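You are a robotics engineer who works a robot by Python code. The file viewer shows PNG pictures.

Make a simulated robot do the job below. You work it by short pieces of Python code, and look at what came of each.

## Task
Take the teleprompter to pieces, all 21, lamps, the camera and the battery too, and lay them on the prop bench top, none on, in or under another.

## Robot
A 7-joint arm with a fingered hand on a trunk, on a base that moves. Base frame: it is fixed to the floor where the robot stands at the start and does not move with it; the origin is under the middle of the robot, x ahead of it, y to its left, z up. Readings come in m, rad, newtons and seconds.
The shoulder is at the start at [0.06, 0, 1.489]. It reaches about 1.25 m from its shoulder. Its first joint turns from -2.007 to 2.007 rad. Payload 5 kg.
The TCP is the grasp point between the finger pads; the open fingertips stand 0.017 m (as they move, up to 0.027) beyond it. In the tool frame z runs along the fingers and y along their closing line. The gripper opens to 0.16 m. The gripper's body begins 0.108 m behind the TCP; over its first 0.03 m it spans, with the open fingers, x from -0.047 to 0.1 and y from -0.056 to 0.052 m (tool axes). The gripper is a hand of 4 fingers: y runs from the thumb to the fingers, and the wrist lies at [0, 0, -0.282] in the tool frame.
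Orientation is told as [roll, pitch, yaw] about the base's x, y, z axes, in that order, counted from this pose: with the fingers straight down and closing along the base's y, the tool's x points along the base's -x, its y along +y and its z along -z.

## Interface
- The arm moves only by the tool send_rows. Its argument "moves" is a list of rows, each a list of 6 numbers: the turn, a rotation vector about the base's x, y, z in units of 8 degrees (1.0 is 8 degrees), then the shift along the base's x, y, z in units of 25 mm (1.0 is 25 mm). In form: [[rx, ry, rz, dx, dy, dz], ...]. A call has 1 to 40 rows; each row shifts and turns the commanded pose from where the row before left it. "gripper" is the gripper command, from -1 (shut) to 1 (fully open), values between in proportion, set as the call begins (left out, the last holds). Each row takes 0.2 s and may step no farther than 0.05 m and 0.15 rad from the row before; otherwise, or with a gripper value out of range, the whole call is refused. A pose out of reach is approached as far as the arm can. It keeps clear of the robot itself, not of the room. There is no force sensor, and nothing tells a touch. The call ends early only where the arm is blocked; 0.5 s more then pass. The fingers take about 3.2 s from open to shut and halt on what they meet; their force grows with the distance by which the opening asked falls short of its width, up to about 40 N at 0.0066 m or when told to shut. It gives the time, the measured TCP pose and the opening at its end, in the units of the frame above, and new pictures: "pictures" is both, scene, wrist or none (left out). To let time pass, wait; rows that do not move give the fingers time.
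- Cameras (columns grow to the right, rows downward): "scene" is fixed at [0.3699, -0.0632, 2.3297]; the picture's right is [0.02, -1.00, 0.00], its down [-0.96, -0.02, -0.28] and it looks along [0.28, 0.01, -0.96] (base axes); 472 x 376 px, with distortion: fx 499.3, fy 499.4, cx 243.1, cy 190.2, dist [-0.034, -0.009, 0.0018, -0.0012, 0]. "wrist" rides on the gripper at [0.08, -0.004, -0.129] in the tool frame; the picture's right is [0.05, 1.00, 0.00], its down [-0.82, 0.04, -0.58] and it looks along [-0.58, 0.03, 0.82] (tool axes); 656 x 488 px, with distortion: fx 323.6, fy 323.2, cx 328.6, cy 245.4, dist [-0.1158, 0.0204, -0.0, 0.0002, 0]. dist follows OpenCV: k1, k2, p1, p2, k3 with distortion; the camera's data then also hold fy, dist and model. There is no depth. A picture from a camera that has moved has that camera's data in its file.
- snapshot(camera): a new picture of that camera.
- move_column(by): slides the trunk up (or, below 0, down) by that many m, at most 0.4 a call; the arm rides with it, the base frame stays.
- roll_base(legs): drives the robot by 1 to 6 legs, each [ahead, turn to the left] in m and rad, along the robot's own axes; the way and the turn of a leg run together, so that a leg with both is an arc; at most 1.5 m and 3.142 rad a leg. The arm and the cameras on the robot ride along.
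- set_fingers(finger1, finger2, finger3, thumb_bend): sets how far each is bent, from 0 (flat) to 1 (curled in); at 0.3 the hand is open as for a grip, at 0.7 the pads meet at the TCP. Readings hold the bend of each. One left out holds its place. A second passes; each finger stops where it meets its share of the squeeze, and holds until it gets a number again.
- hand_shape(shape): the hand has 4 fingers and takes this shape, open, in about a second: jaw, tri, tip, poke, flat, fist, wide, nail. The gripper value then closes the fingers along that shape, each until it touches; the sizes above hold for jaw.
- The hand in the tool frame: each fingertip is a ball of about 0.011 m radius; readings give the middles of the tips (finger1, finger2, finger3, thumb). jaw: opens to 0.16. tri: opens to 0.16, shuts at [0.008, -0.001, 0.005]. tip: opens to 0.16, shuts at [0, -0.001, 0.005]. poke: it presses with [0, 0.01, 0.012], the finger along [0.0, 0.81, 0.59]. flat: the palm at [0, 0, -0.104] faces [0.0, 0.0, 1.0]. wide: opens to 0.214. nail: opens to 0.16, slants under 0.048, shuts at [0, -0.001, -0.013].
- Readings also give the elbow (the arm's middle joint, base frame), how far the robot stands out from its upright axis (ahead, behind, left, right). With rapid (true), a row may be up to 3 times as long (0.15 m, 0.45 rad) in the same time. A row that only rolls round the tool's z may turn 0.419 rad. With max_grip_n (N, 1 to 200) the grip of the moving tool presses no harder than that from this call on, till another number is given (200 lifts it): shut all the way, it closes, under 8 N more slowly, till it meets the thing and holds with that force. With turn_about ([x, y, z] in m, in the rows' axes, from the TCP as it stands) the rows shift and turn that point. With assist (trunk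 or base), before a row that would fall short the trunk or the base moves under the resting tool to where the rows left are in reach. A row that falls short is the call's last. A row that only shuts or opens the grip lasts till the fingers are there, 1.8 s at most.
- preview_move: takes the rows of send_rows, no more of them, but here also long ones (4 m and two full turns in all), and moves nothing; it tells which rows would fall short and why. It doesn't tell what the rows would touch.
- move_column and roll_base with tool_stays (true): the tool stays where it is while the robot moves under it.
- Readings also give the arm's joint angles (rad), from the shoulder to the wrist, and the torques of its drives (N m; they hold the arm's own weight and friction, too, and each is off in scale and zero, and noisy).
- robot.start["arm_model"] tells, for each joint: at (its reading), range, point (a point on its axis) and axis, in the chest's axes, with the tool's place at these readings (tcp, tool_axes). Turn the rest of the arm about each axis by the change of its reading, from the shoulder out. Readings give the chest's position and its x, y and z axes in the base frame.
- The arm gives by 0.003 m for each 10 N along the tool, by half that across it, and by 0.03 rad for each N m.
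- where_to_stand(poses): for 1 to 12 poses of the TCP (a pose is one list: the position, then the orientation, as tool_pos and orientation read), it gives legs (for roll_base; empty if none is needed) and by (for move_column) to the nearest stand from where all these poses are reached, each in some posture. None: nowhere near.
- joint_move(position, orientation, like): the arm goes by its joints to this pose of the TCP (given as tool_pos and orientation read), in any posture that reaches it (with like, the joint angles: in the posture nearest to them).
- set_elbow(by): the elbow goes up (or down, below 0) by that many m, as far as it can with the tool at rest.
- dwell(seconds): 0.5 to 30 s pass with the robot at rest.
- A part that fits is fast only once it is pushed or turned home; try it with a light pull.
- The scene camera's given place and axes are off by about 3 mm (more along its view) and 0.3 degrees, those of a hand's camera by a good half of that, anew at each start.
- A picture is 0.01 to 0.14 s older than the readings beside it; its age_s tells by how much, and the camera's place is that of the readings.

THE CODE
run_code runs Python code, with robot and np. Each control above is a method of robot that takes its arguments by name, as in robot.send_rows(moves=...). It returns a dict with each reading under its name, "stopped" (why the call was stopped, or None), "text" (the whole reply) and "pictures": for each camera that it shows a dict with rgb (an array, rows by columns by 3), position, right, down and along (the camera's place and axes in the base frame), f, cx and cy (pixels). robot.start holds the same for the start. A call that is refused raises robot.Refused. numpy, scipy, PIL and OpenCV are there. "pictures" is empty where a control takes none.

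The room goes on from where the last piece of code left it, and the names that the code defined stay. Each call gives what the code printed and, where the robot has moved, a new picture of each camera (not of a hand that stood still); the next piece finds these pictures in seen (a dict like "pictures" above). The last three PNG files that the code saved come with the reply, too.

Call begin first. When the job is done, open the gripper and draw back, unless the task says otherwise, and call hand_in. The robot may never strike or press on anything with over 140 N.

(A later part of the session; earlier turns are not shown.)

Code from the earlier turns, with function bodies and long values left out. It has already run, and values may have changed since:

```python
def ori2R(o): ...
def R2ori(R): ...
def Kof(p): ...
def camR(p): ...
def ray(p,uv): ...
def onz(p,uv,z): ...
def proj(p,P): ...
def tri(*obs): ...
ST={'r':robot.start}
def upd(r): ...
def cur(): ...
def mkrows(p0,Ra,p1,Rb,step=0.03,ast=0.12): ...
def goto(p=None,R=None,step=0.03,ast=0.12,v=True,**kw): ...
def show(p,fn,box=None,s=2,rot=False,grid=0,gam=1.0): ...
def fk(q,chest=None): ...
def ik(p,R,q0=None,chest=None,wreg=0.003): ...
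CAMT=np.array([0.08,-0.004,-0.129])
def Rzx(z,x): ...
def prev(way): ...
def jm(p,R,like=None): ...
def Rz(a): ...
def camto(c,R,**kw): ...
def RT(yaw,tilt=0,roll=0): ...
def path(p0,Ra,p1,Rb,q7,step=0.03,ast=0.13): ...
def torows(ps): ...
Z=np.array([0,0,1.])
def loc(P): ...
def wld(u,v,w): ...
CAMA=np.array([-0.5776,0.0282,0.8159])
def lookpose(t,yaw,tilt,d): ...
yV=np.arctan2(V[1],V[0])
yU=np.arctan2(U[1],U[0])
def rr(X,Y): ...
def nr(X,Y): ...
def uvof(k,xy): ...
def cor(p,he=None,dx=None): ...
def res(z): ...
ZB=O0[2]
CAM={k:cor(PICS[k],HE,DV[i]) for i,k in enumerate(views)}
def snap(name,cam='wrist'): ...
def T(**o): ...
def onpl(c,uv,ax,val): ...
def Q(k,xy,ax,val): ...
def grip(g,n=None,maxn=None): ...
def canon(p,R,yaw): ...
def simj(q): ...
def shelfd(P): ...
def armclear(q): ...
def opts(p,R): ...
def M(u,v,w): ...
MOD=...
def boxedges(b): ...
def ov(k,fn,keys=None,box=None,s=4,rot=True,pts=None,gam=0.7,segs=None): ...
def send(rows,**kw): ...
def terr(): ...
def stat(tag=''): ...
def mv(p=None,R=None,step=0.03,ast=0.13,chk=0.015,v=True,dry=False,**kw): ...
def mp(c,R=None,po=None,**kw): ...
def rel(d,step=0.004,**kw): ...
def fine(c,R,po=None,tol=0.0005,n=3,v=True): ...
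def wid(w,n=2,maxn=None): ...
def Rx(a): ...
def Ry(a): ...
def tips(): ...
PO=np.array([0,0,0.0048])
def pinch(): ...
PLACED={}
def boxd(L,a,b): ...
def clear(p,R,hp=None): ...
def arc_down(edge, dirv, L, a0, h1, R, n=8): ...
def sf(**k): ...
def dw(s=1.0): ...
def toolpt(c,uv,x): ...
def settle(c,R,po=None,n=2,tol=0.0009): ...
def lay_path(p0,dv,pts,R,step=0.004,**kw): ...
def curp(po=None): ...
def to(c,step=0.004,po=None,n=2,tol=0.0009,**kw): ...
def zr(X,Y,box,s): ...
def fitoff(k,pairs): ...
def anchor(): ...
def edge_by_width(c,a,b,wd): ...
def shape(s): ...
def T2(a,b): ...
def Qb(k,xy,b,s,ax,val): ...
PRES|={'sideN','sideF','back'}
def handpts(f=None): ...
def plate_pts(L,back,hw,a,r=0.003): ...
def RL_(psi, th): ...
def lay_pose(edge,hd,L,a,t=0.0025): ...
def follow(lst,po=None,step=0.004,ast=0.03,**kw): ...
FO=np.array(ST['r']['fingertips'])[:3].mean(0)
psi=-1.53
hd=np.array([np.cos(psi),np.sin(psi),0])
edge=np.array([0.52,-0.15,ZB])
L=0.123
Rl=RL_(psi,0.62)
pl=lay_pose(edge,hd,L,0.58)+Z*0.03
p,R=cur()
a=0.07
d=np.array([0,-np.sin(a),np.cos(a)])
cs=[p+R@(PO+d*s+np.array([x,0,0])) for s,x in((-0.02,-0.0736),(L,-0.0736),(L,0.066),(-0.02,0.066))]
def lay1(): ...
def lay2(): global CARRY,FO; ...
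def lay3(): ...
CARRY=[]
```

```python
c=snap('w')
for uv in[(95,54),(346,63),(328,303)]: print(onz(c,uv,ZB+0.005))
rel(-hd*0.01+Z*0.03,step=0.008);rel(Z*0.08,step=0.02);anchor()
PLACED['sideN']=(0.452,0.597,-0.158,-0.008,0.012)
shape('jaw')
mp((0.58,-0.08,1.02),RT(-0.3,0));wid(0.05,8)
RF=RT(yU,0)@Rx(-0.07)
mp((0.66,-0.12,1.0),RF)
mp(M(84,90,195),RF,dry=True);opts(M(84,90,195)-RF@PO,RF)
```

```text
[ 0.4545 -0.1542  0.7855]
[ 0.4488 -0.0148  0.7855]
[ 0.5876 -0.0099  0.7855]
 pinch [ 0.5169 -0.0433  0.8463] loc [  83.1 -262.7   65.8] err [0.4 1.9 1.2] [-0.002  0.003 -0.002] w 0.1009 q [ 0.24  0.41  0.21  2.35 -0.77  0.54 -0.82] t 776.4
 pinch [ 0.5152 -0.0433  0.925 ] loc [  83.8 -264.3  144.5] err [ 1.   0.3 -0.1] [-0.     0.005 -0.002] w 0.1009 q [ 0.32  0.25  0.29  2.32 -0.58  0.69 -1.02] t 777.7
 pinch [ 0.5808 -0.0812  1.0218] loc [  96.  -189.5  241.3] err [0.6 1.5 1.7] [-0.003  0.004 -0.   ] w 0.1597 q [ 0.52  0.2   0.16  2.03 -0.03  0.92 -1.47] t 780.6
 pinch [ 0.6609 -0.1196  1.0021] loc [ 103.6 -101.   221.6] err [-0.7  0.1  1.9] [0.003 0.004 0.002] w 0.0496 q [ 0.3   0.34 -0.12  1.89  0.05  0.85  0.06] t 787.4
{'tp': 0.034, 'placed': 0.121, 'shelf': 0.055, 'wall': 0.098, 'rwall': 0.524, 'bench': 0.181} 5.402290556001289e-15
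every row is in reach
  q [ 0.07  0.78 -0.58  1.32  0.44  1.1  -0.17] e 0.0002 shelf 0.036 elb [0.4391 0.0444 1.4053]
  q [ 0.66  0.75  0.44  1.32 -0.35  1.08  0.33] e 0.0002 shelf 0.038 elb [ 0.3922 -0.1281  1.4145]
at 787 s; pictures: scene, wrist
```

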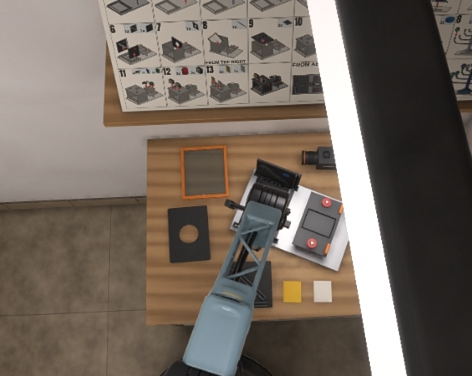

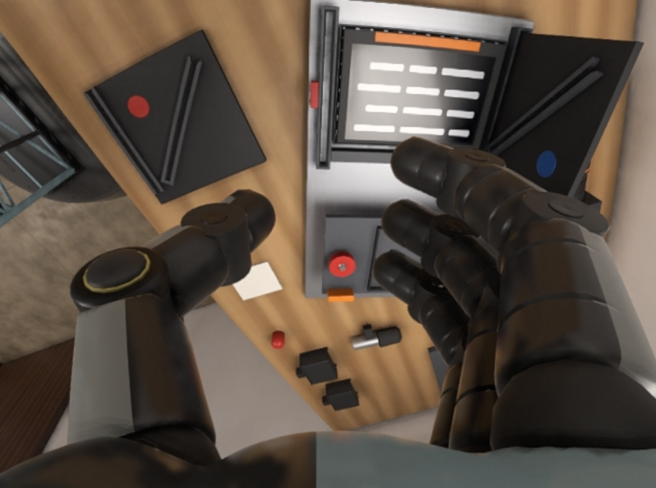

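```python
mp(M(84,0,192),RF,step=0.02)
mp(M(84,90,190),RF,step=0.015);print(armclear(ST['r']['joint angles']))
wid(0.028,4)
c=snap('f1');ov('f1','a.png',['sideF'],box=(100,0,556,400),s=2.2,rot=False,gam=0.55)
```

```text
pinch [ 0.7641 -0.1378  0.9744] loc [ 84.1   1.9 193.9] err [0.2 1.3 1.7] [-0.     0.001  0.002] w 0.0496 q [ 0.31  0.55 -0.11  1.61  0.07  0.92  0.06] t 789.1
 pinch [ 0.8473 -0.1673  0.9721] loc [ 82.3  90.2 191.6] err [-1.6 -0.4  1.4] [0.002 0.002 0.002] w 0.0496 q [ 0.34  0.72 -0.11  1.32  0.08  1.04  0.06] t 790.9
0.036
at 793 s; pictures: scene, wrist, a.png
```

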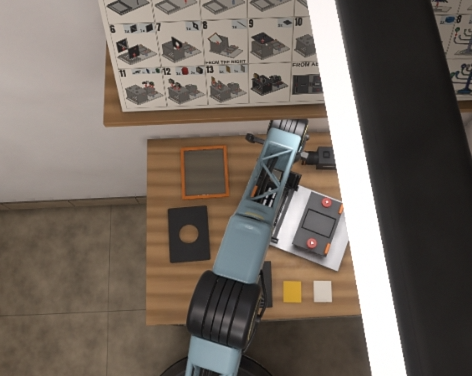

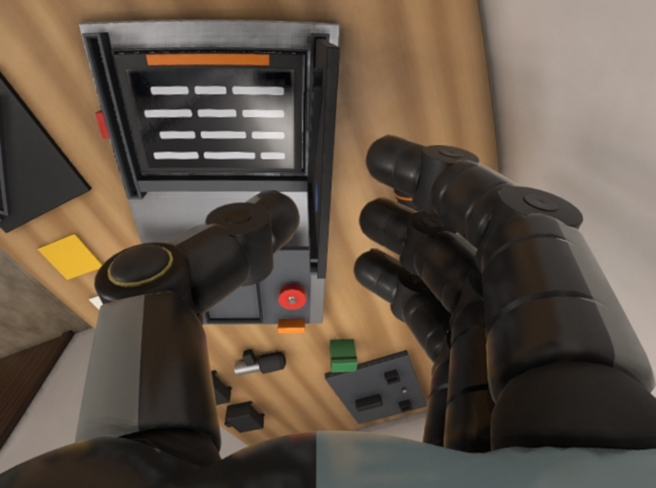

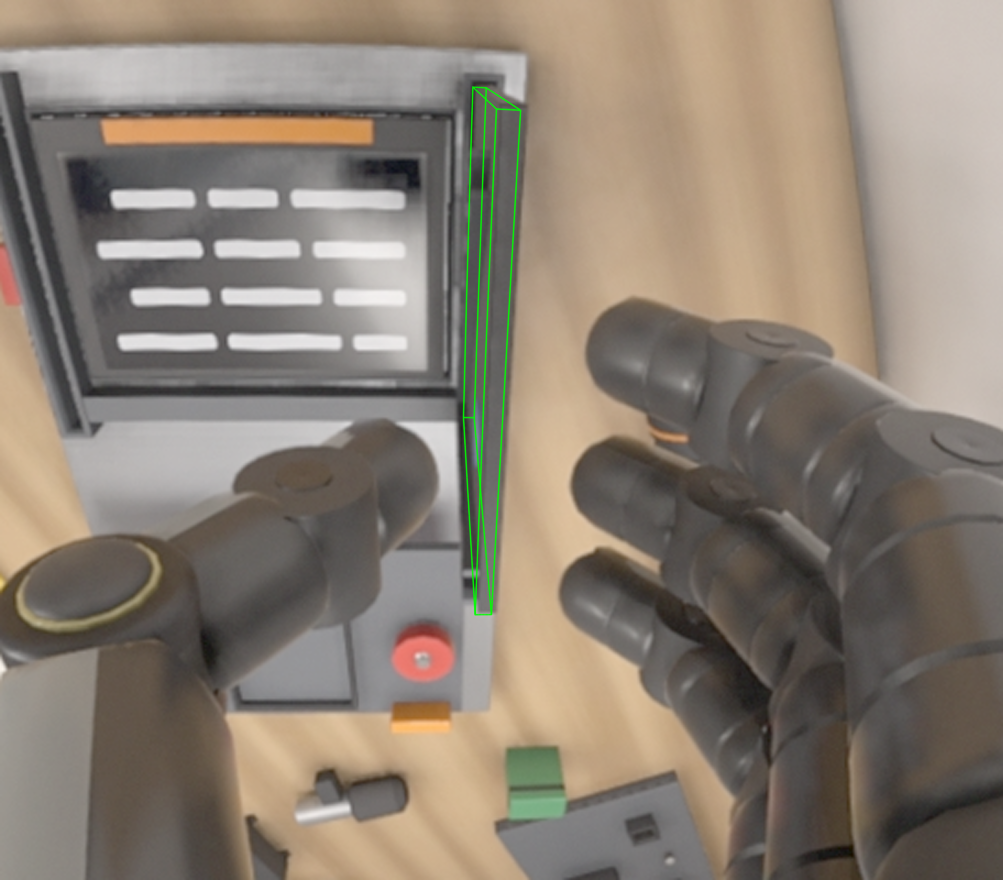

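```python
PRES.discard('sideF')
to(M(84,90.2,136),step=0.005);print(tips())
```

```text
to pinch [ 0.847  -0.1704  0.9153] loc [ 85.4  91.  134.8] err [ 1.  -0.4  1.2] [0.003 0.001 0.002] w 0.0277 q [ 0.34  0.76 -0.1   1.36  0.08  0.95  0.05] t 796.7
[[ 55.4 115.2 135.3]
 [ 85.4 115.2 136.3]
 [115.9 115.3 135.5]
 [ 85.4  63.9 133.1]]
at 797 s; pictures: scene, wrist
```

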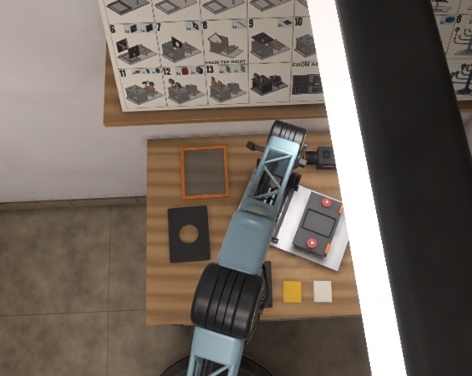

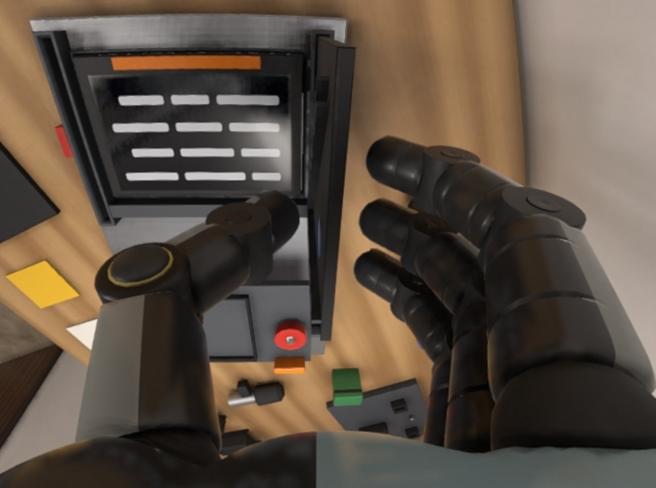

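```python
r=grip(-1,10,25);stat()
rel(Z*0.012,step=0.002);snap('w');show(CAM['w'],'a.png',s=1.0,gam=0.7)
rel(Z*0.016,step=0.003);rel(Z*0.022,step=0.006);print(armclear(ST['r']['joint angles']))
```

```text
pinch [ 0.8462 -0.1699  0.9161] loc [ 85.1  90.1 135.6] err [ 0.9 -0.4  0.9] [0.003 0.    0.004] w 0.002 q [ 0.34  0.76 -0.11  1.36  0.08  0.95  0.05] t 799.8
 pinch [ 0.8478 -0.1685  0.93  ] loc [ 83.3  91.1 149.5] err [-1.1  0.5  3.5] [0.005 0.    0.004] w 0.0014 q [ 0.34  0.75 -0.11  1.35  0.08  0.96  0.05] t 801.6
 pinch [ 0.8473 -0.1686  0.9423] loc [ 83.5  90.6 161.8] err [-0.8  0.1 -0.2] [0.003 0.    0.002] w 0.0014 q [ 0.34  0.74 -0.11  1.35  0.08  0.99  0.05] t 803.0
 pinch [ 0.8469 -0.1692  0.9646] loc [ 84.2  90.5 184.1] err [-0.1 -0.1  0.1] [0.003 0.001 0.002] w 0.0014 q [ 0.34  0.72 -0.11  1.33  0.08  1.03  0.05] t 804.1
0.041
at 804 s; pictures: scene, wrist, a.png
```

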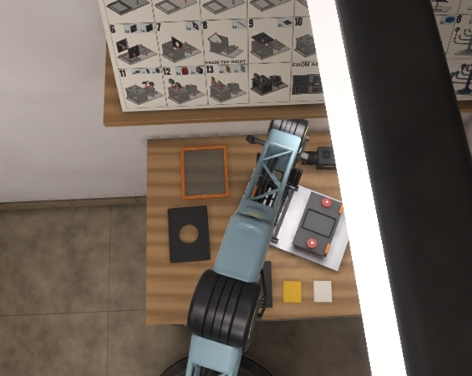

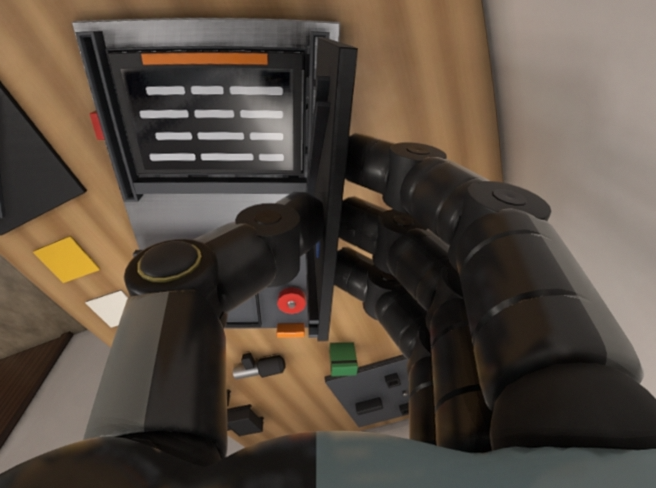

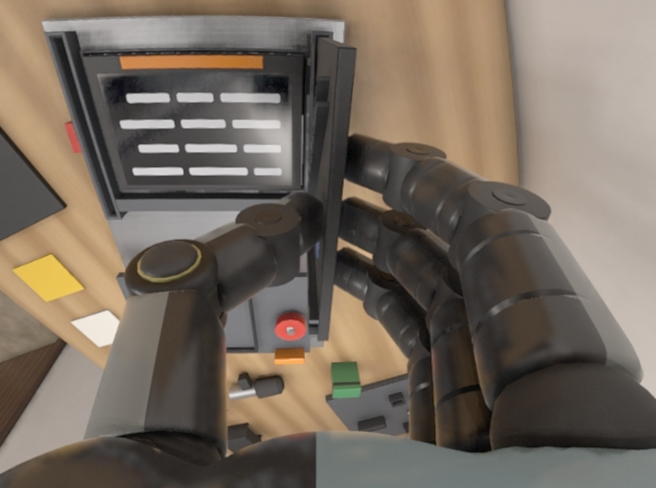

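```python
show(CAM['f1'],'a.png',box=(90,10,350,210),s=4,grid=20,gam=0.6)
show(CAM['n1'],'b.png',box=(100,30,340,210),s=4,grid=20,gam=0.6)
```

```text
at 804 s; pictures: a.png, b.png
```

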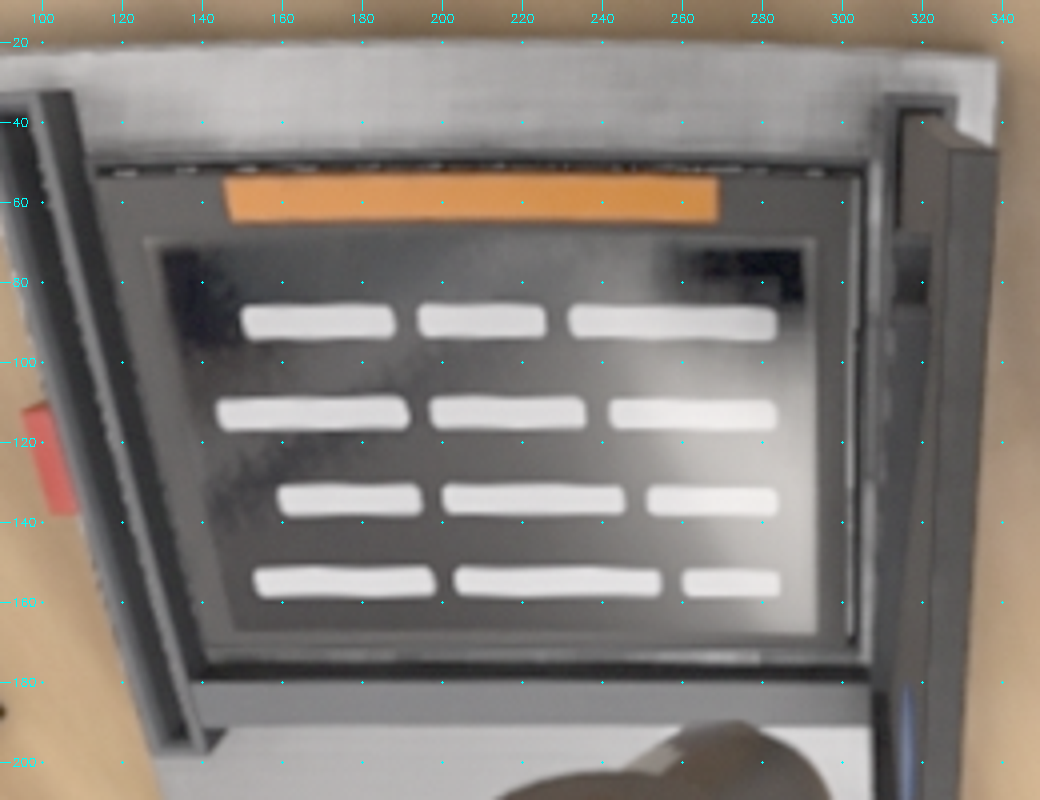

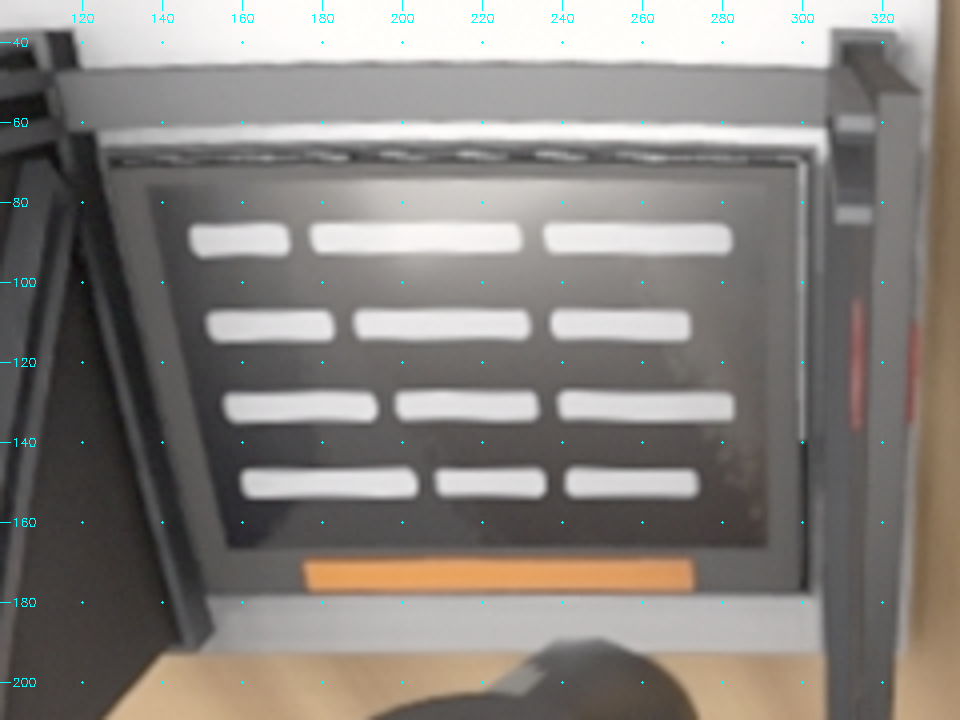

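```python
for a,b in(((145.5,54),(273,177.5)),((269,53.5),(175.5,177.5)),((129,71.5),(291.5,166)),((290.5,71.5),(156.5,166.5)),((148,167.5),(291,75)),((293.5,167.5),(136,76))):
    X,e=tri((CAM['f1'],a),(CAM['n1'],b));print(loc(X)*1000,e)
CARRY=plate_pts(0.124,0.02,0.074,0.07)
mp(M(84,-20,190),step=0.012,chk=0.01)
mp((0.58,0.03,0.99),step=0.015,chk=0.01)
mp((0.52,0.12,0.99),RT(0.04,0),step=0.015,ast=0.1)
```

```text
[ 23.5483 -50.6064  24.7577] [0.0003, 0.0003]
[23.4051 51.0996 24.9594] [0.001, 0.001]
[ 36.3839 -69.4515  22.3974] [0.0007, 0.0007]
[36.4621 68.3526 25.7223] [0.0006, 0.0006]
[123.708  -70.7224  23.6857] [0.0006, 0.0006]
[123.328   70.3622  22.2351] [0.0, 0.0]
 pinch [ 0.7439 -0.1311  0.9692] loc [ 85.  -19.3 188.7] err [ 1.   0.2 -1.2] [0.003 0.001 0.002] w 0.0018 q [ 0.3   0.51 -0.12  1.68  0.07  0.87  0.07] t 806.6
 pinch [0.582  0.0295 0.9907] loc [  -8.  -227.5  210.2] err [-0.1  2.1  0.5] [0.003 0.    0.002] w 0.0017 q [ 0.07  0.18 -0.09  2.14 -0.01  0.75  0.36] t 810.3
 pinch [0.5197 0.1209 0.9903] loc [ -71.4 -318.2  209.8] err [-0.8 -0.5  0.2] [-0.001  0.004 -0.002] w 0.0017 q [ 0.15  0.12  0.19  2.22 -0.03  0.8  -1.4 ] t 814.8
at 815 s; pictures: scene, wrist
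```

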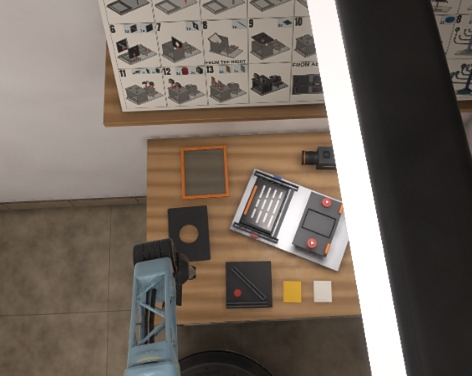

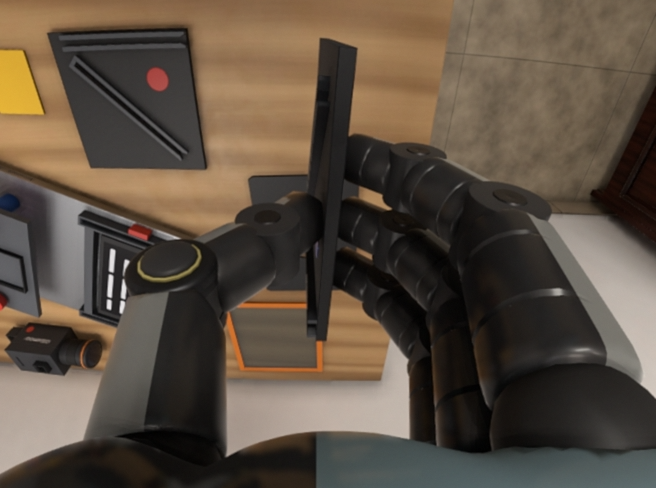

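```python
c=snap('s','scene')
print([np.round(onz(c,uv,ZB),3) for uv in[(147.5,324),(250,320),(147.5,139),(170,262),(210,260)]])
psi=-1.49;hd=np.array([np.cos(psi),np.sin(psi),0]);edge=np.array([0.507,0.03,ZB]);L=0.123
Rl=RL_(psi,0.62);pl=lay_pose(edge,hd,L,0.58)+Z*0.03
mp(pl+Z*0.02,Rl,step=0.012,ast=0.06)
mp(pl,Rl,step=0.008,chk=0.005)
c=snap('s','scene');show(c,'a.png',box=(120,180,320,340),s=5,gam=0.7)
```

```text
[array([0.396, 0.225, 0.78 ]), array([ 0.415, -0.083,  0.78 ]), array([0.992, 0.27 , 0.78 ]), array([0.584, 0.169, 0.78 ]), array([0.593, 0.045, 0.78 ])]
 pinch [0.4971 0.1333 0.9024] loc [ -75.1 -343.7  121.9] err [-0.1 -1.6  1.9] [-0.003  0.007 -0.001] w 0.0015 q [-0.4   0.57  0.14  2.16 -0.86  1.26 -0.32] t 818.4
 pinch [0.4988 0.1322 0.8807] loc [ -74.6 -341.7  100.2] err [0.3 0.4 0.2] [-0.003  0.006  0.003] w 0.0015 q [-0.4   0.61  0.13  2.16 -0.87  1.23 -0.29] t 819.3
at 819 s; pictures: scene, wrist, a.png
```

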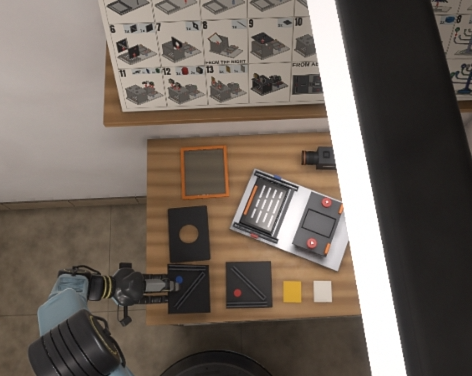

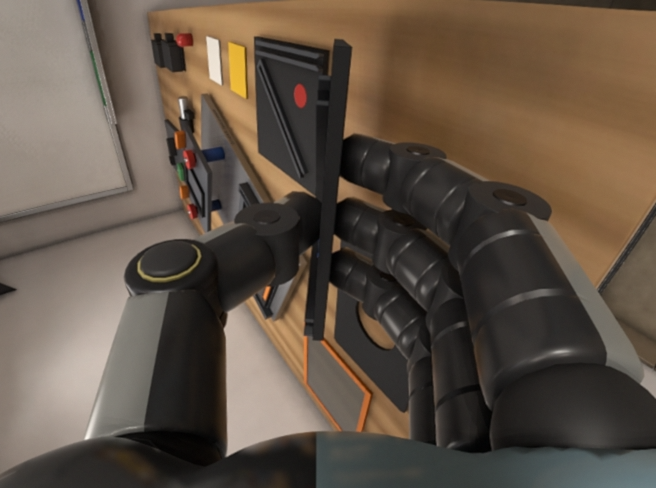

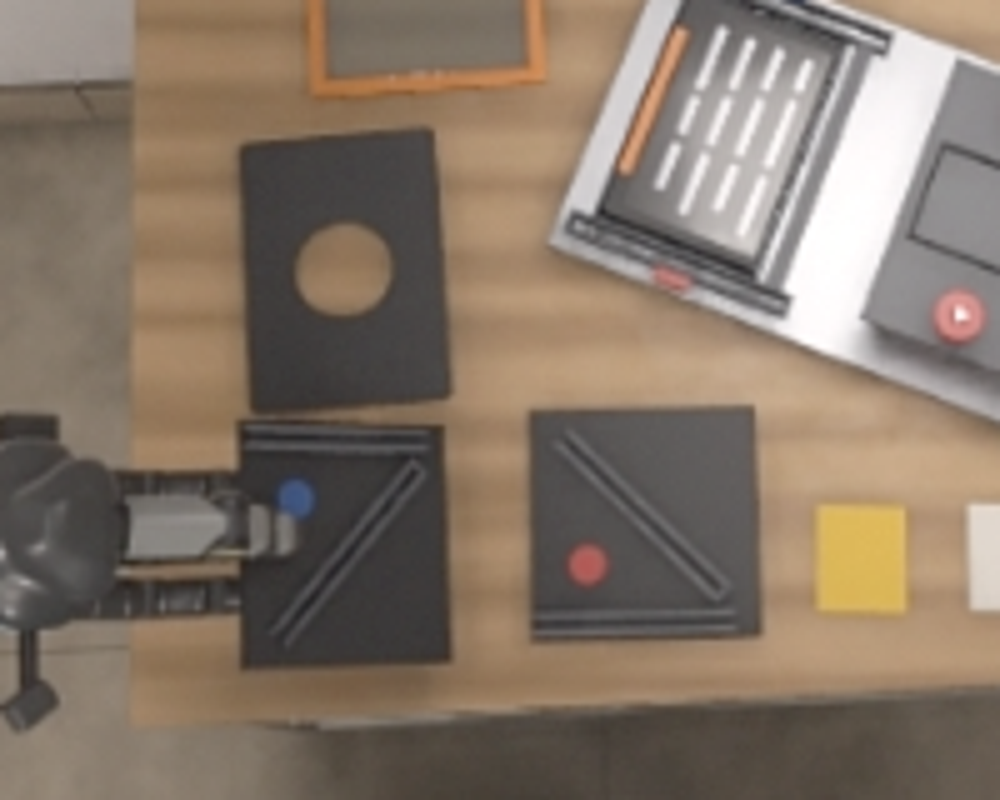

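```python
CARRY=[];edge[0]-=0.002
lay1();snap('w');show(CAM['w'],'a.png',s=1.0,gam=0.8)
lay2();snap('w');show(CAM['w'],'b.png',s=1.0,gam=0.8)
```

```text
min hand clearance 0.0354
followed pinch [0.4956 0.1428 0.848 ] loc [ -83.4 -348.5   67.5] err [-1.4 -0.8  1.1] [-0.004  0.002 -0.003] w 0.0015 q [-0.48  0.76  0.1   2.09 -0.88  1.33 -0.2 ] t 820.8
min hand clearance 0.0183
followed pinch [0.495  0.1441 0.8314] loc [ -84.4 -349.5   50.9] err [-0.4 -0.9  1.6] [-0.004 -0.001 -0.003] w 0.0015 q [-0.48  0.8   0.1   2.08 -0.89  1.31 -0.18] t 822.7
min hand clearance 0.0086
followed pinch [0.4947 0.1477 0.8208] loc [ -87.7 -351.    40.3] err [-0.3 -1.3  1.8] [-0.001  0.002 -0.004] w 0.0012 q [-0.49  0.81  0.1   2.08 -0.89  1.3  -0.17] t 823.9
sf {'thumb_bend': 0.5} w 0.041 [0.7, 0.7, 0.7, 0.6] [[0.0297, 0.0107, 0.0063], [-0.0003, 0.0116, 0.0058], [-0.0304, 0.0098, 0.0073], [-0.0001, -0.0364, 0.0052]]
min hand clearance 0.0054
followed pinch [0.4956 0.1313 0.8165] loc [ -72.7 -344.3   36. ] err [ 2.2  0.8 -0.9] [ 0.002  0.005 -0.001] w 0.0568 q [-0.33  0.65  0.16  2.2  -0.89  0.97 -0.25] t 828.9
sf {'thumb_bend': 0.27} w 0.0599 [0.69, 0.7, 0.69, 0.53] [[0.0299, 0.0117, 0.0057], [-0.0003, 0.0113, 0.0057], [-0.0296, 0.0121, 0.0068], [0.0004, -0.0571, 0.007]]
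at 831 s; pictures: scene, wrist, a.png, b.png
```

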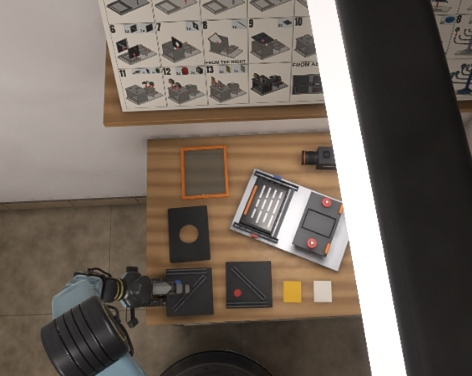

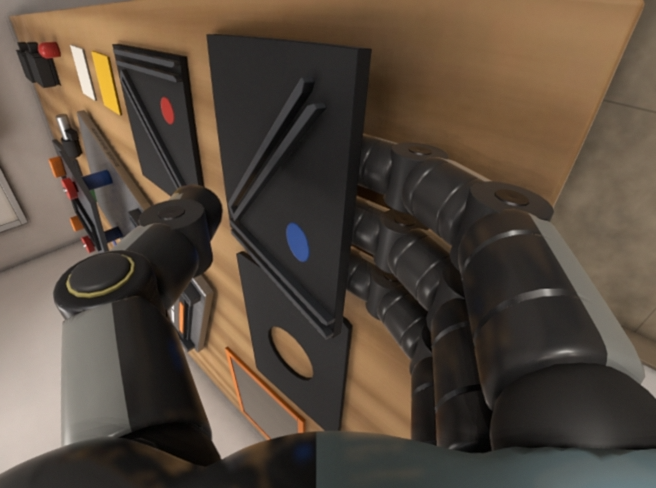

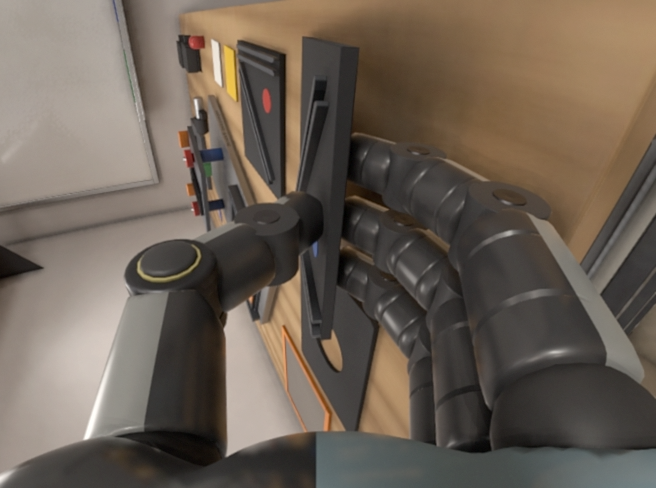

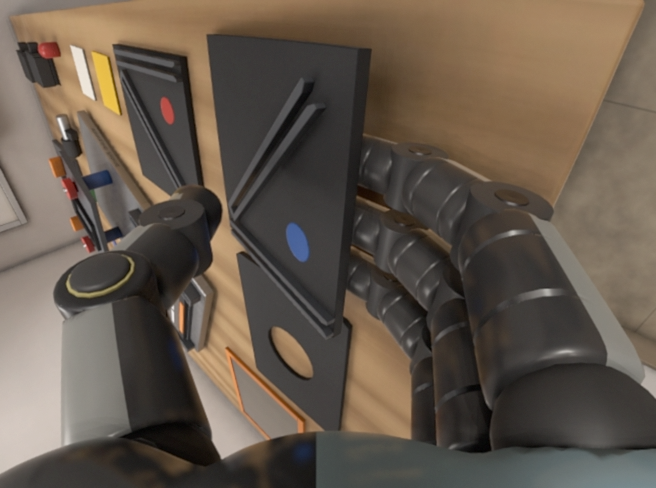

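```python
lay3();snap('w');show(CAM['w'],'a.png',s=1.0,gam=0.8)
```

```text
min hand clearance 0.0035
followed pinch [0.4967 0.1195 0.8136] loc [ -62.  -339.2   33.1] err [-1.9 -0.9  0.7] [-0.005 -0.001  0.002] w 0.0941 q [-0.06  0.51  0.27  2.3  -0.76  0.6  -0.52] t 835.3
min hand clearance 0.0053
followed pinch [0.4969 0.1279 0.8164] loc [ -69.9 -341.9   35.9] err [-1.5  0.3  1. ] [-0.004 -0.002  0.002] w 0.1007 q [-0.07  0.52  0.28  2.29 -0.75  0.61 -0.5 ] t 837.3
at 837 s; pictures: scene, wrist, a.png
```

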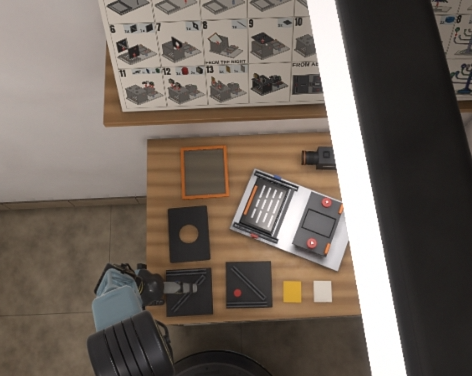

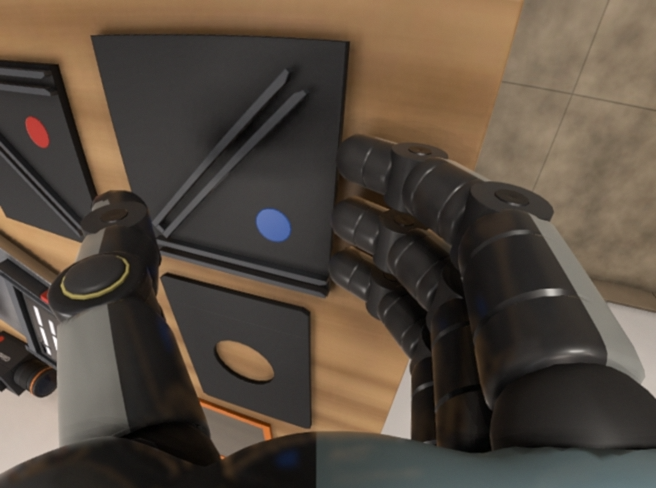

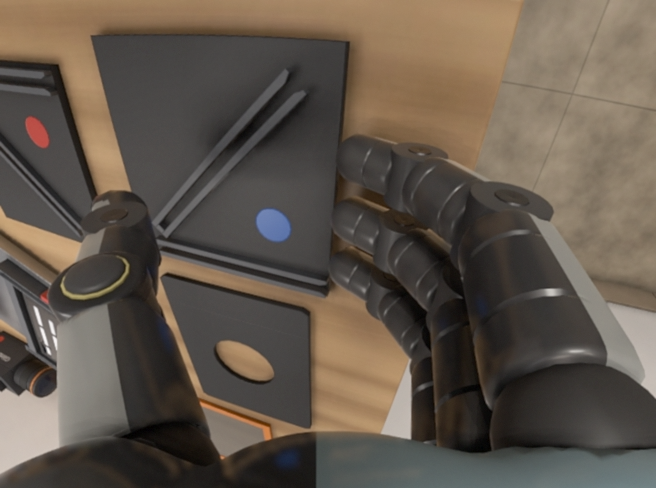

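```python
c=snap('w')
for uv in[(92,35),(349,42),(328,295)]: print(onz(c,uv,ZB+0.005))
rel(-hd*0.01+Z*0.03,step=0.008);rel(Z*0.08,step=0.02);anchor()
PLACED['sideF']=(0.42,0.573,0.02,0.175,0.012)
shape('jaw')
MOD['tab']=(8,153,-100,100,12,32);PRES.add('tab')
mp((0.56,0.05,0.98),RT(-0.3,0))
p,R=lookpose(M(40,0,20),yU,0.0,0.22);print(loc(p),clear(p,R));
for yaw in(yU,yV):
  for tilt in(0.0,0.3,0.6):
    p,R=lookpose(M(60,0,20),yaw,tilt,0.24);print(yaw,tilt,np.round(loc(p)*1000),{k:round(float(v),3) for k,v in clear(p,R).items()})
```

```text
[0.43   0.0259 0.7855]
[0.4198 0.1641 0.7855]
[0.5581 0.1738 0.7855]
 pinch [0.4976 0.138  0.8448] loc [ -79.6 -344.8   64.3] err [-1.6  1.7 -1.1] [-0.005 -0.001  0.002] w 0.1013 q [-0.05  0.46  0.32  2.28 -0.69  0.67 -0.56] t 838.7
 pinch [0.4964 0.1397 0.9244] loc [ -80.8 -346.6  143.9] err [-3.3  0.2 -0.9] [-0.005 -0.001  0.002] w 0.101 q [ 0.01  0.31  0.39  2.25 -0.54  0.8  -0.72] t 840.0
 pinch [0.5584 0.0499 0.9808] loc [ -18.7 -256.8  200.3] err [ 0.7 -1.6  1.3] [-0.001  0.004 -0.004] w 0.1597 q [ 0.42  0.2   0.32  2.15 -0.08  0.81 -1.17] t 843.0
[-0.0071 -0.0022  0.0705] {'tp': np.float64(0.020697999999999973), 'placed': np.float64(0.06032683023635801), 'shelf': np.float64(0.19300199999999995), 'wall': np.float64(0.11309604270999042), 'rwall': np.float64(0.6367895298229863), 'bench': np.float64(0.052697999999999974)}
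-1.932079481957723 0.0 [ 1. -3. 87.] {'tp': 0.037, 'placed': 0.078, 'shelf': 0.177, 'wall': 0.117, 'rwall': 0.629, 'bench': 0.069}
-1.932079481957723 0.3 [-16.  -3.  67.] {'tp': 0.025, 'placed': 0.047, 'shelf': 0.21, 'wall': 0.108, 'rwall': 0.666, 'bench': 0.041}
-1.932079481957723 0.6 [-26.  -3.  42.] {'tp': 0.011, 'placed': 0.022, 'shelf': 0.271, 'wall': 0.086, 'rwall': 0.688, 'bench': 0.01}
-0.36128315516282633 0.0 [ 63. -59.  87.] {'tp': 0.027, 'placed': 0.064, 'shelf': 0.182, 'wall': 0.223, 'rwall': 0.556, 'bench': 0.069}
-0.36128315516282633 0.3 [ 63. -76.  67.] {'tp': 0.018, 'placed': 0.047, 'shelf': 0.245, 'wall': 0.241, 'rwall': 0.599, 'bench': 0.041}
-0.36128315516282633 0.6 [ 63. -86.  42.] {'tp': -0.006, 'placed': 0.025, 'shelf': 0.339, 'wall': 0.252, 'rwall': 0.602, 'bench': 0.01}
at 843 s; pictures: scene, wrist
```

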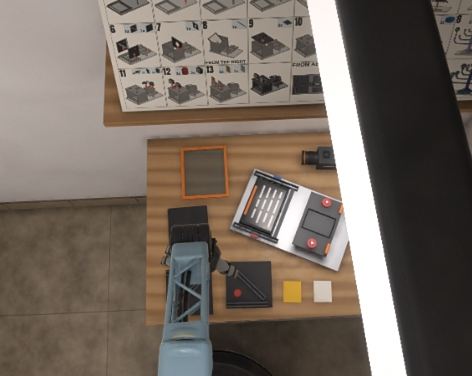

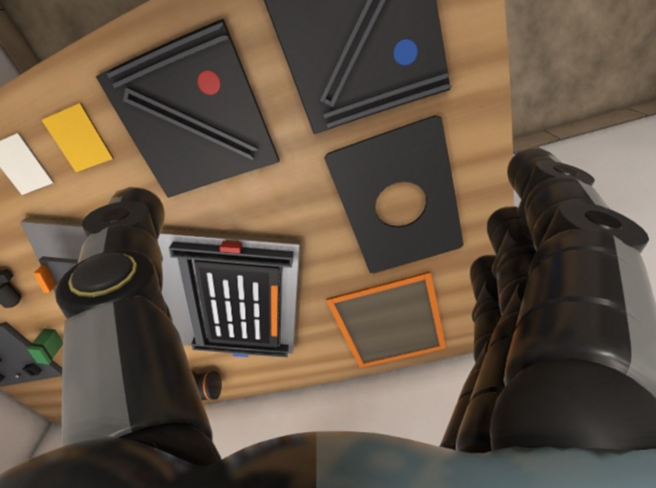

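```python
p,R=lookpose(M(80,10,20),yV,0.3,0.26);mv(p+Z*0.04,R);mv(p,R);snap('t1')
p,R=lookpose(M(70,0,20),yU,0.15,0.27);mv(p+Z*0.03,R);snap('t2')
p,R=lookpose(M(30,0,20),yU,0.5,0.26);mv(p,R,chk=0.012);snap('t3')
for k,fn in(('t1','a.png'),('t2','b.png'),('t3','c.png')): show(CAM[k],fn,box=(130,80,530,380),s=3,grid=20,gam=0.55)
```

```text
pinch [ 0.6877 -0.1112  0.8951] loc [ 86.2 -78.9 114.6] err [2.9 1.1 0.9] [-0.005  0.002 -0.003] w 0.1597 q [ 0.51  0.44  0.17  2.06 -0.32  0.37 -1.13] t 845.1
Traceback (most recent call last):
  File "code139", line 1, in <module>
    p,R=lookpose(M(80,10,20),yV,0.3,0.26);mv(p+Z*0.04,R);mv(p,R);snap('t1')
                                                         ~~^^^^^
  File "code33", line 25, in mv
    elif chk is not None and min(m.values())<chk: raise Exception('clearance %s'%m)
                                                  ^^^^^^^^^^^^^^^^^^^^^^^^^^^^^^^^^
Exception: clearance {'tp': 0.006, 'placed': 0.067, 'shelf': 0.224, 'wall': 0.255, 'rwall': 0.549, 'bench': 0.054}
at 845 s; pictures: scene, wrist
```

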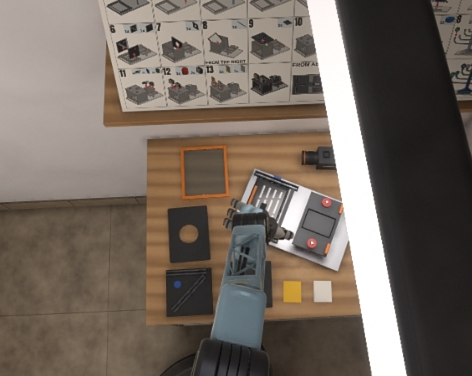

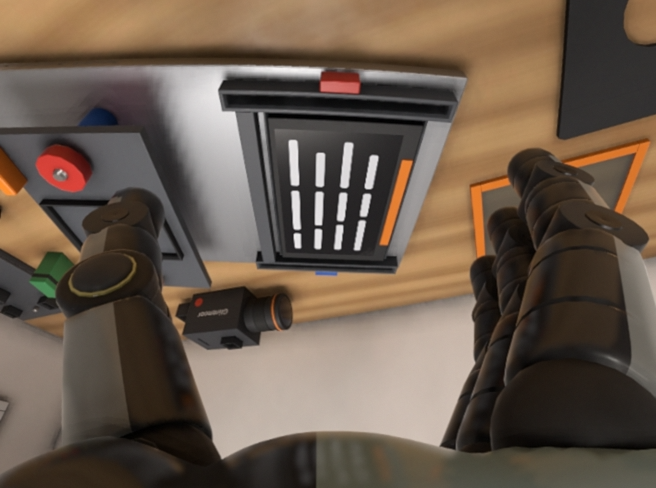

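```python
snap('t1')
p,R=lookpose(M(70,0,20),yU,0.15,0.27);mv(p+Z*0.03,R);snap('t2')
p,R=lookpose(M(30,0,20),yU,0.5,0.26);mv(p,R,chk=0.012);snap('t3')
show(CAM['t1'],'a.png',box=(200,50,480,290),s=4,grid=20,gam=0.55)
for k,fn in(('t2','b.png'),('t3','c.png')): show(CAM[k],fn,box=(150,100,510,380),s=3.3,grid=20,gam=0.55)
```

```text
pinch [ 0.7945 -0.041   0.9041] loc [-17.1  -3.8 123.6] err [ 0.8 -0.2 -0.1] [ 0.002 -0.002 -0.005] w 0.1596 q [ 0.04  0.71 -0.24  1.52  0.01  0.97  0.28] t 848.2
 pinch [0.8133 0.0041 0.8394] loc [-65.9  -2.2  58.9] err [2.9 1.1 4.2] [ 0.005  0.003 -0.007] w 0.1596 q [-0.18  0.94 -0.37  1.34 -0.17  1.12  0.54] t 849.2
at 849 s; pictures: scene, wrist, a.png, b.png, c.png
```

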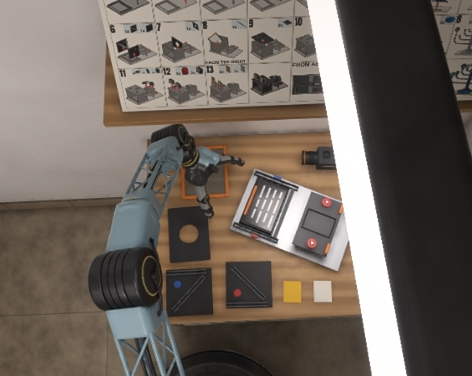

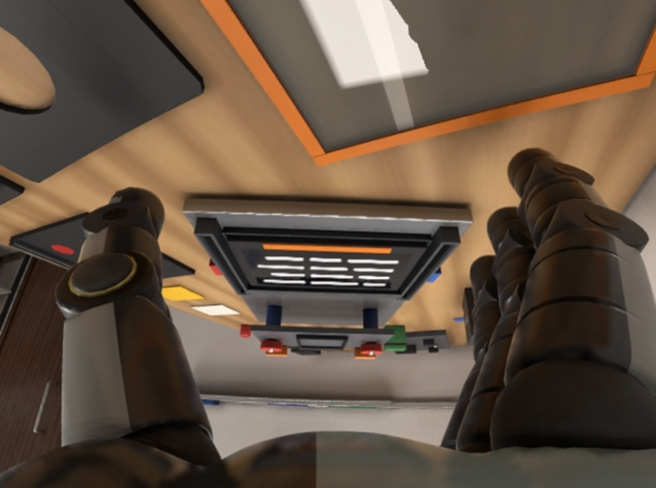

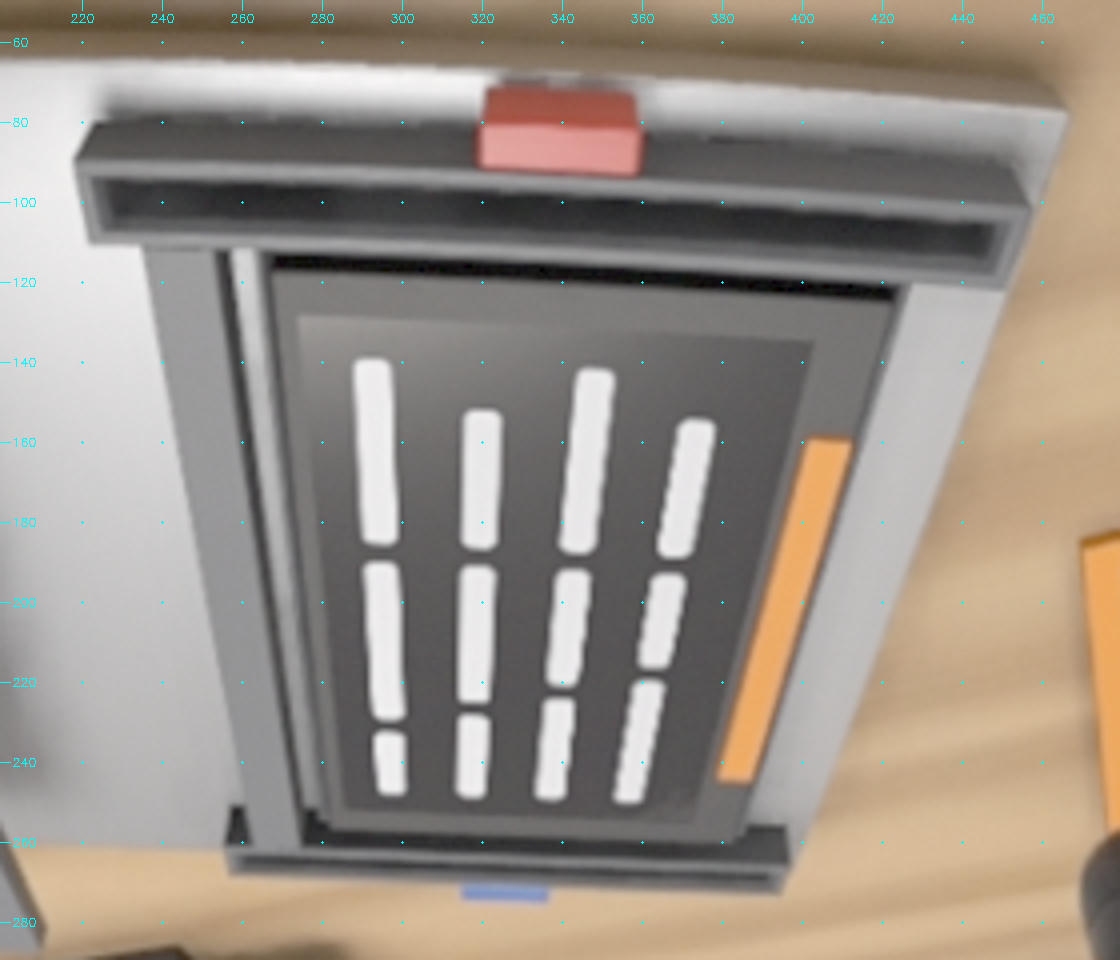

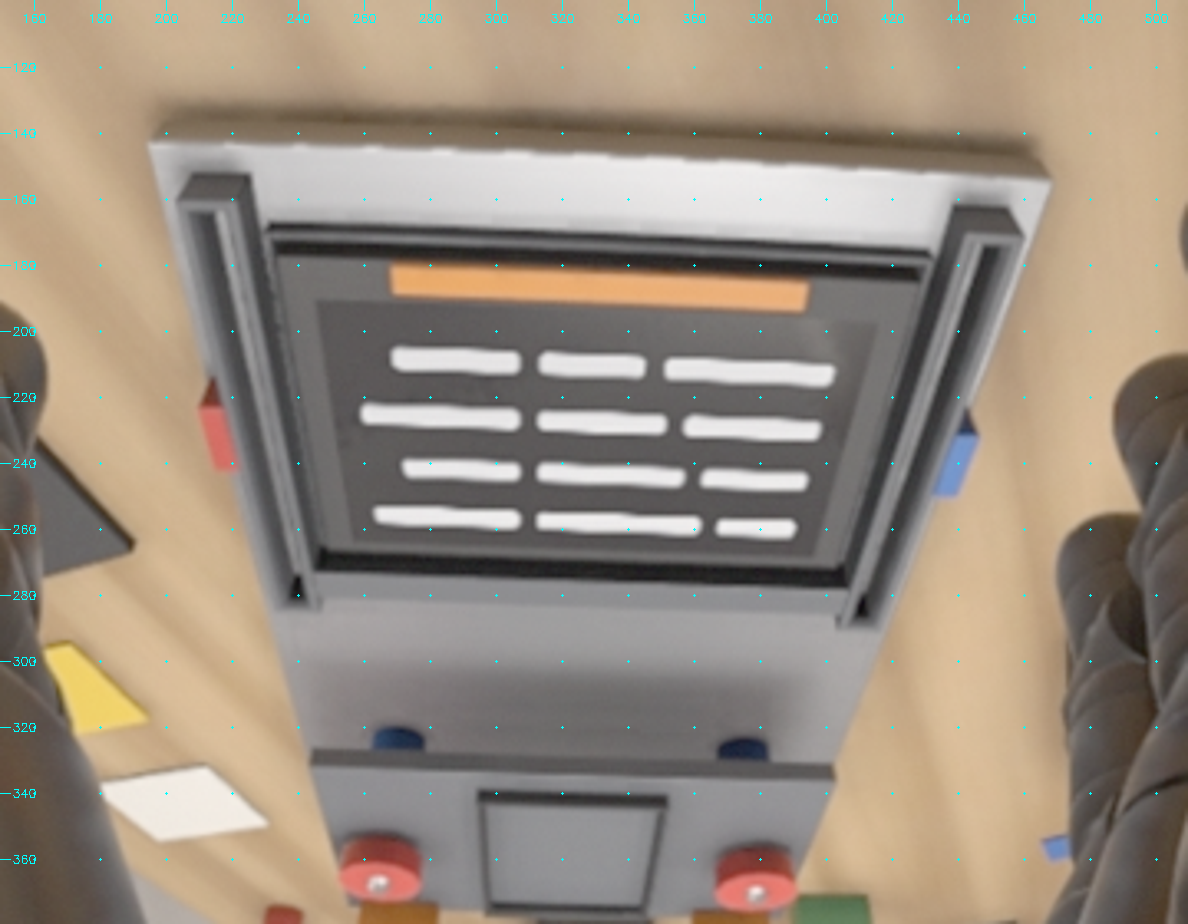

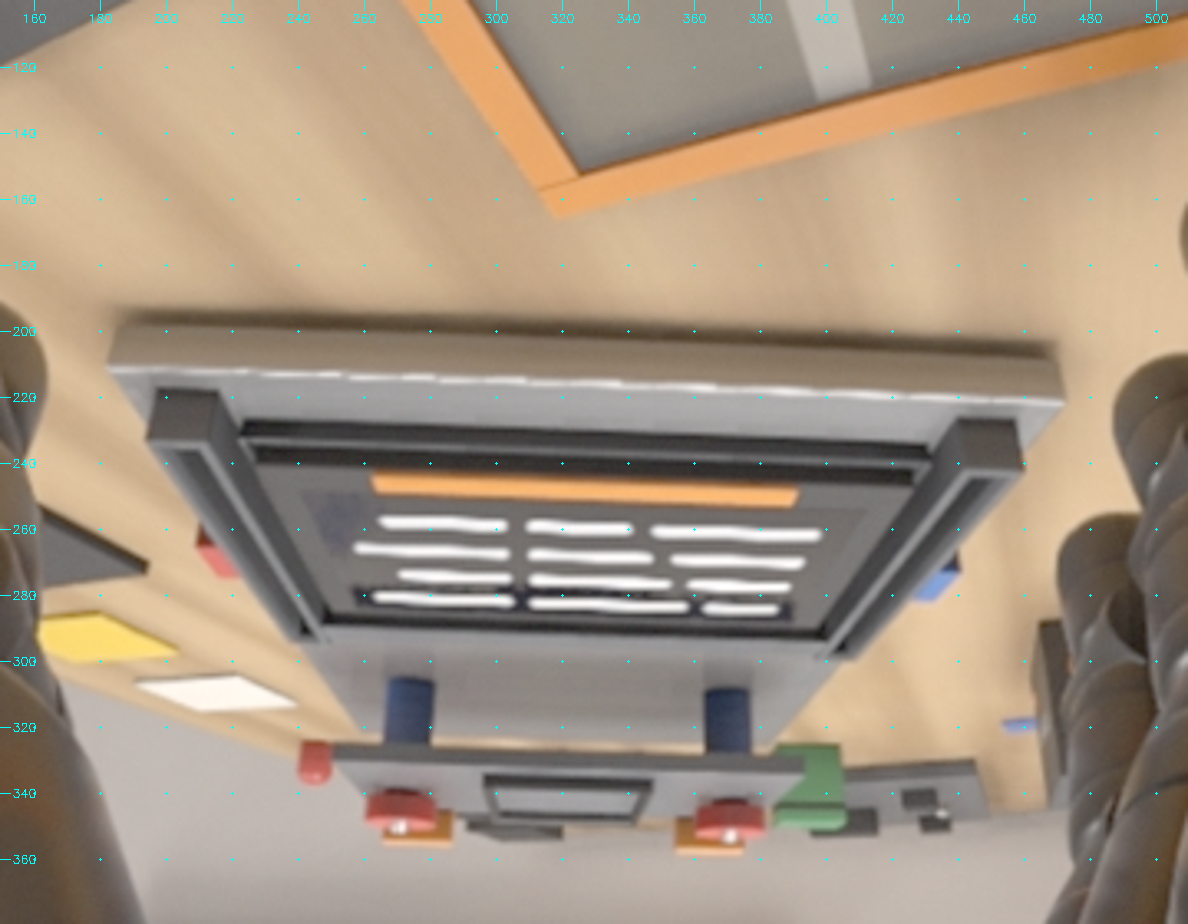

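```python
p,R=lookpose(M(70,0,20),yU,0.15,0.27);mv(p+Z*0.03,R)
print(CAMT,CAMA)
R=RT(yU,-0.25);cpos=M(115,0,205);p=cpos-R@CAMT;print(loc(p)*1000,clear(p,R))
R=RT(yV,-0.25);cpos=M(125,-10,205);p=cpos-R@CAMT;print(loc(p)*1000,clear(p,R))
R=RT(yV,0);cpos=M(125,-80,235);p=cpos-R@CAMT;print(loc(p)*1000,clear(p,R))
```

```text
pinch [ 0.7954 -0.0421  0.9048] loc [-16.4  -2.6 124.3] err [1.5 1.  0.6] [ 0.004  0.001 -0.002] w 0.1596 q [ 0.05  0.71 -0.23  1.51  0.01  0.97  0.28] t 850.9
[ 0.08  -0.004 -0.129] [-0.5776  0.0282  0.8159]
[160.5979   4.      60.218 ] {'tp': np.float64(-0.00994646089171174), 'placed': np.float64(0.058195688862252286), 'shelf': np.float64(0.21668974335082575), 'wall': np.float64(0.17832948483371913), 'rwall': np.float64(0.41770353602055627), 'bench': np.float64(0.035173320610990606)}
[121.      35.5979  60.218 ] {'tp': np.float64(-0.014333333333333332), 'placed': np.float64(0.08235766305045296), 'shelf': np.float64(0.21204871621863336), 'wall': np.float64(0.11269771330952288), 'rwall': np.float64(0.4841788601985711), 'bench': np.float64(0.035173320610990606)}
[121.  -0. 106.] {'tp': np.float64(0.011799999999999892), 'placed': np.float64(0.10643083884743), 'shelf': np.float64(0.15806306775156512), 'wall': np.float64(0.19358208216511708), 'rwall': np.float64(0.48075919592780886), 'bench': np.float64(0.0881999999999999)}
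at 851 s; pictures: scene, wrist
```

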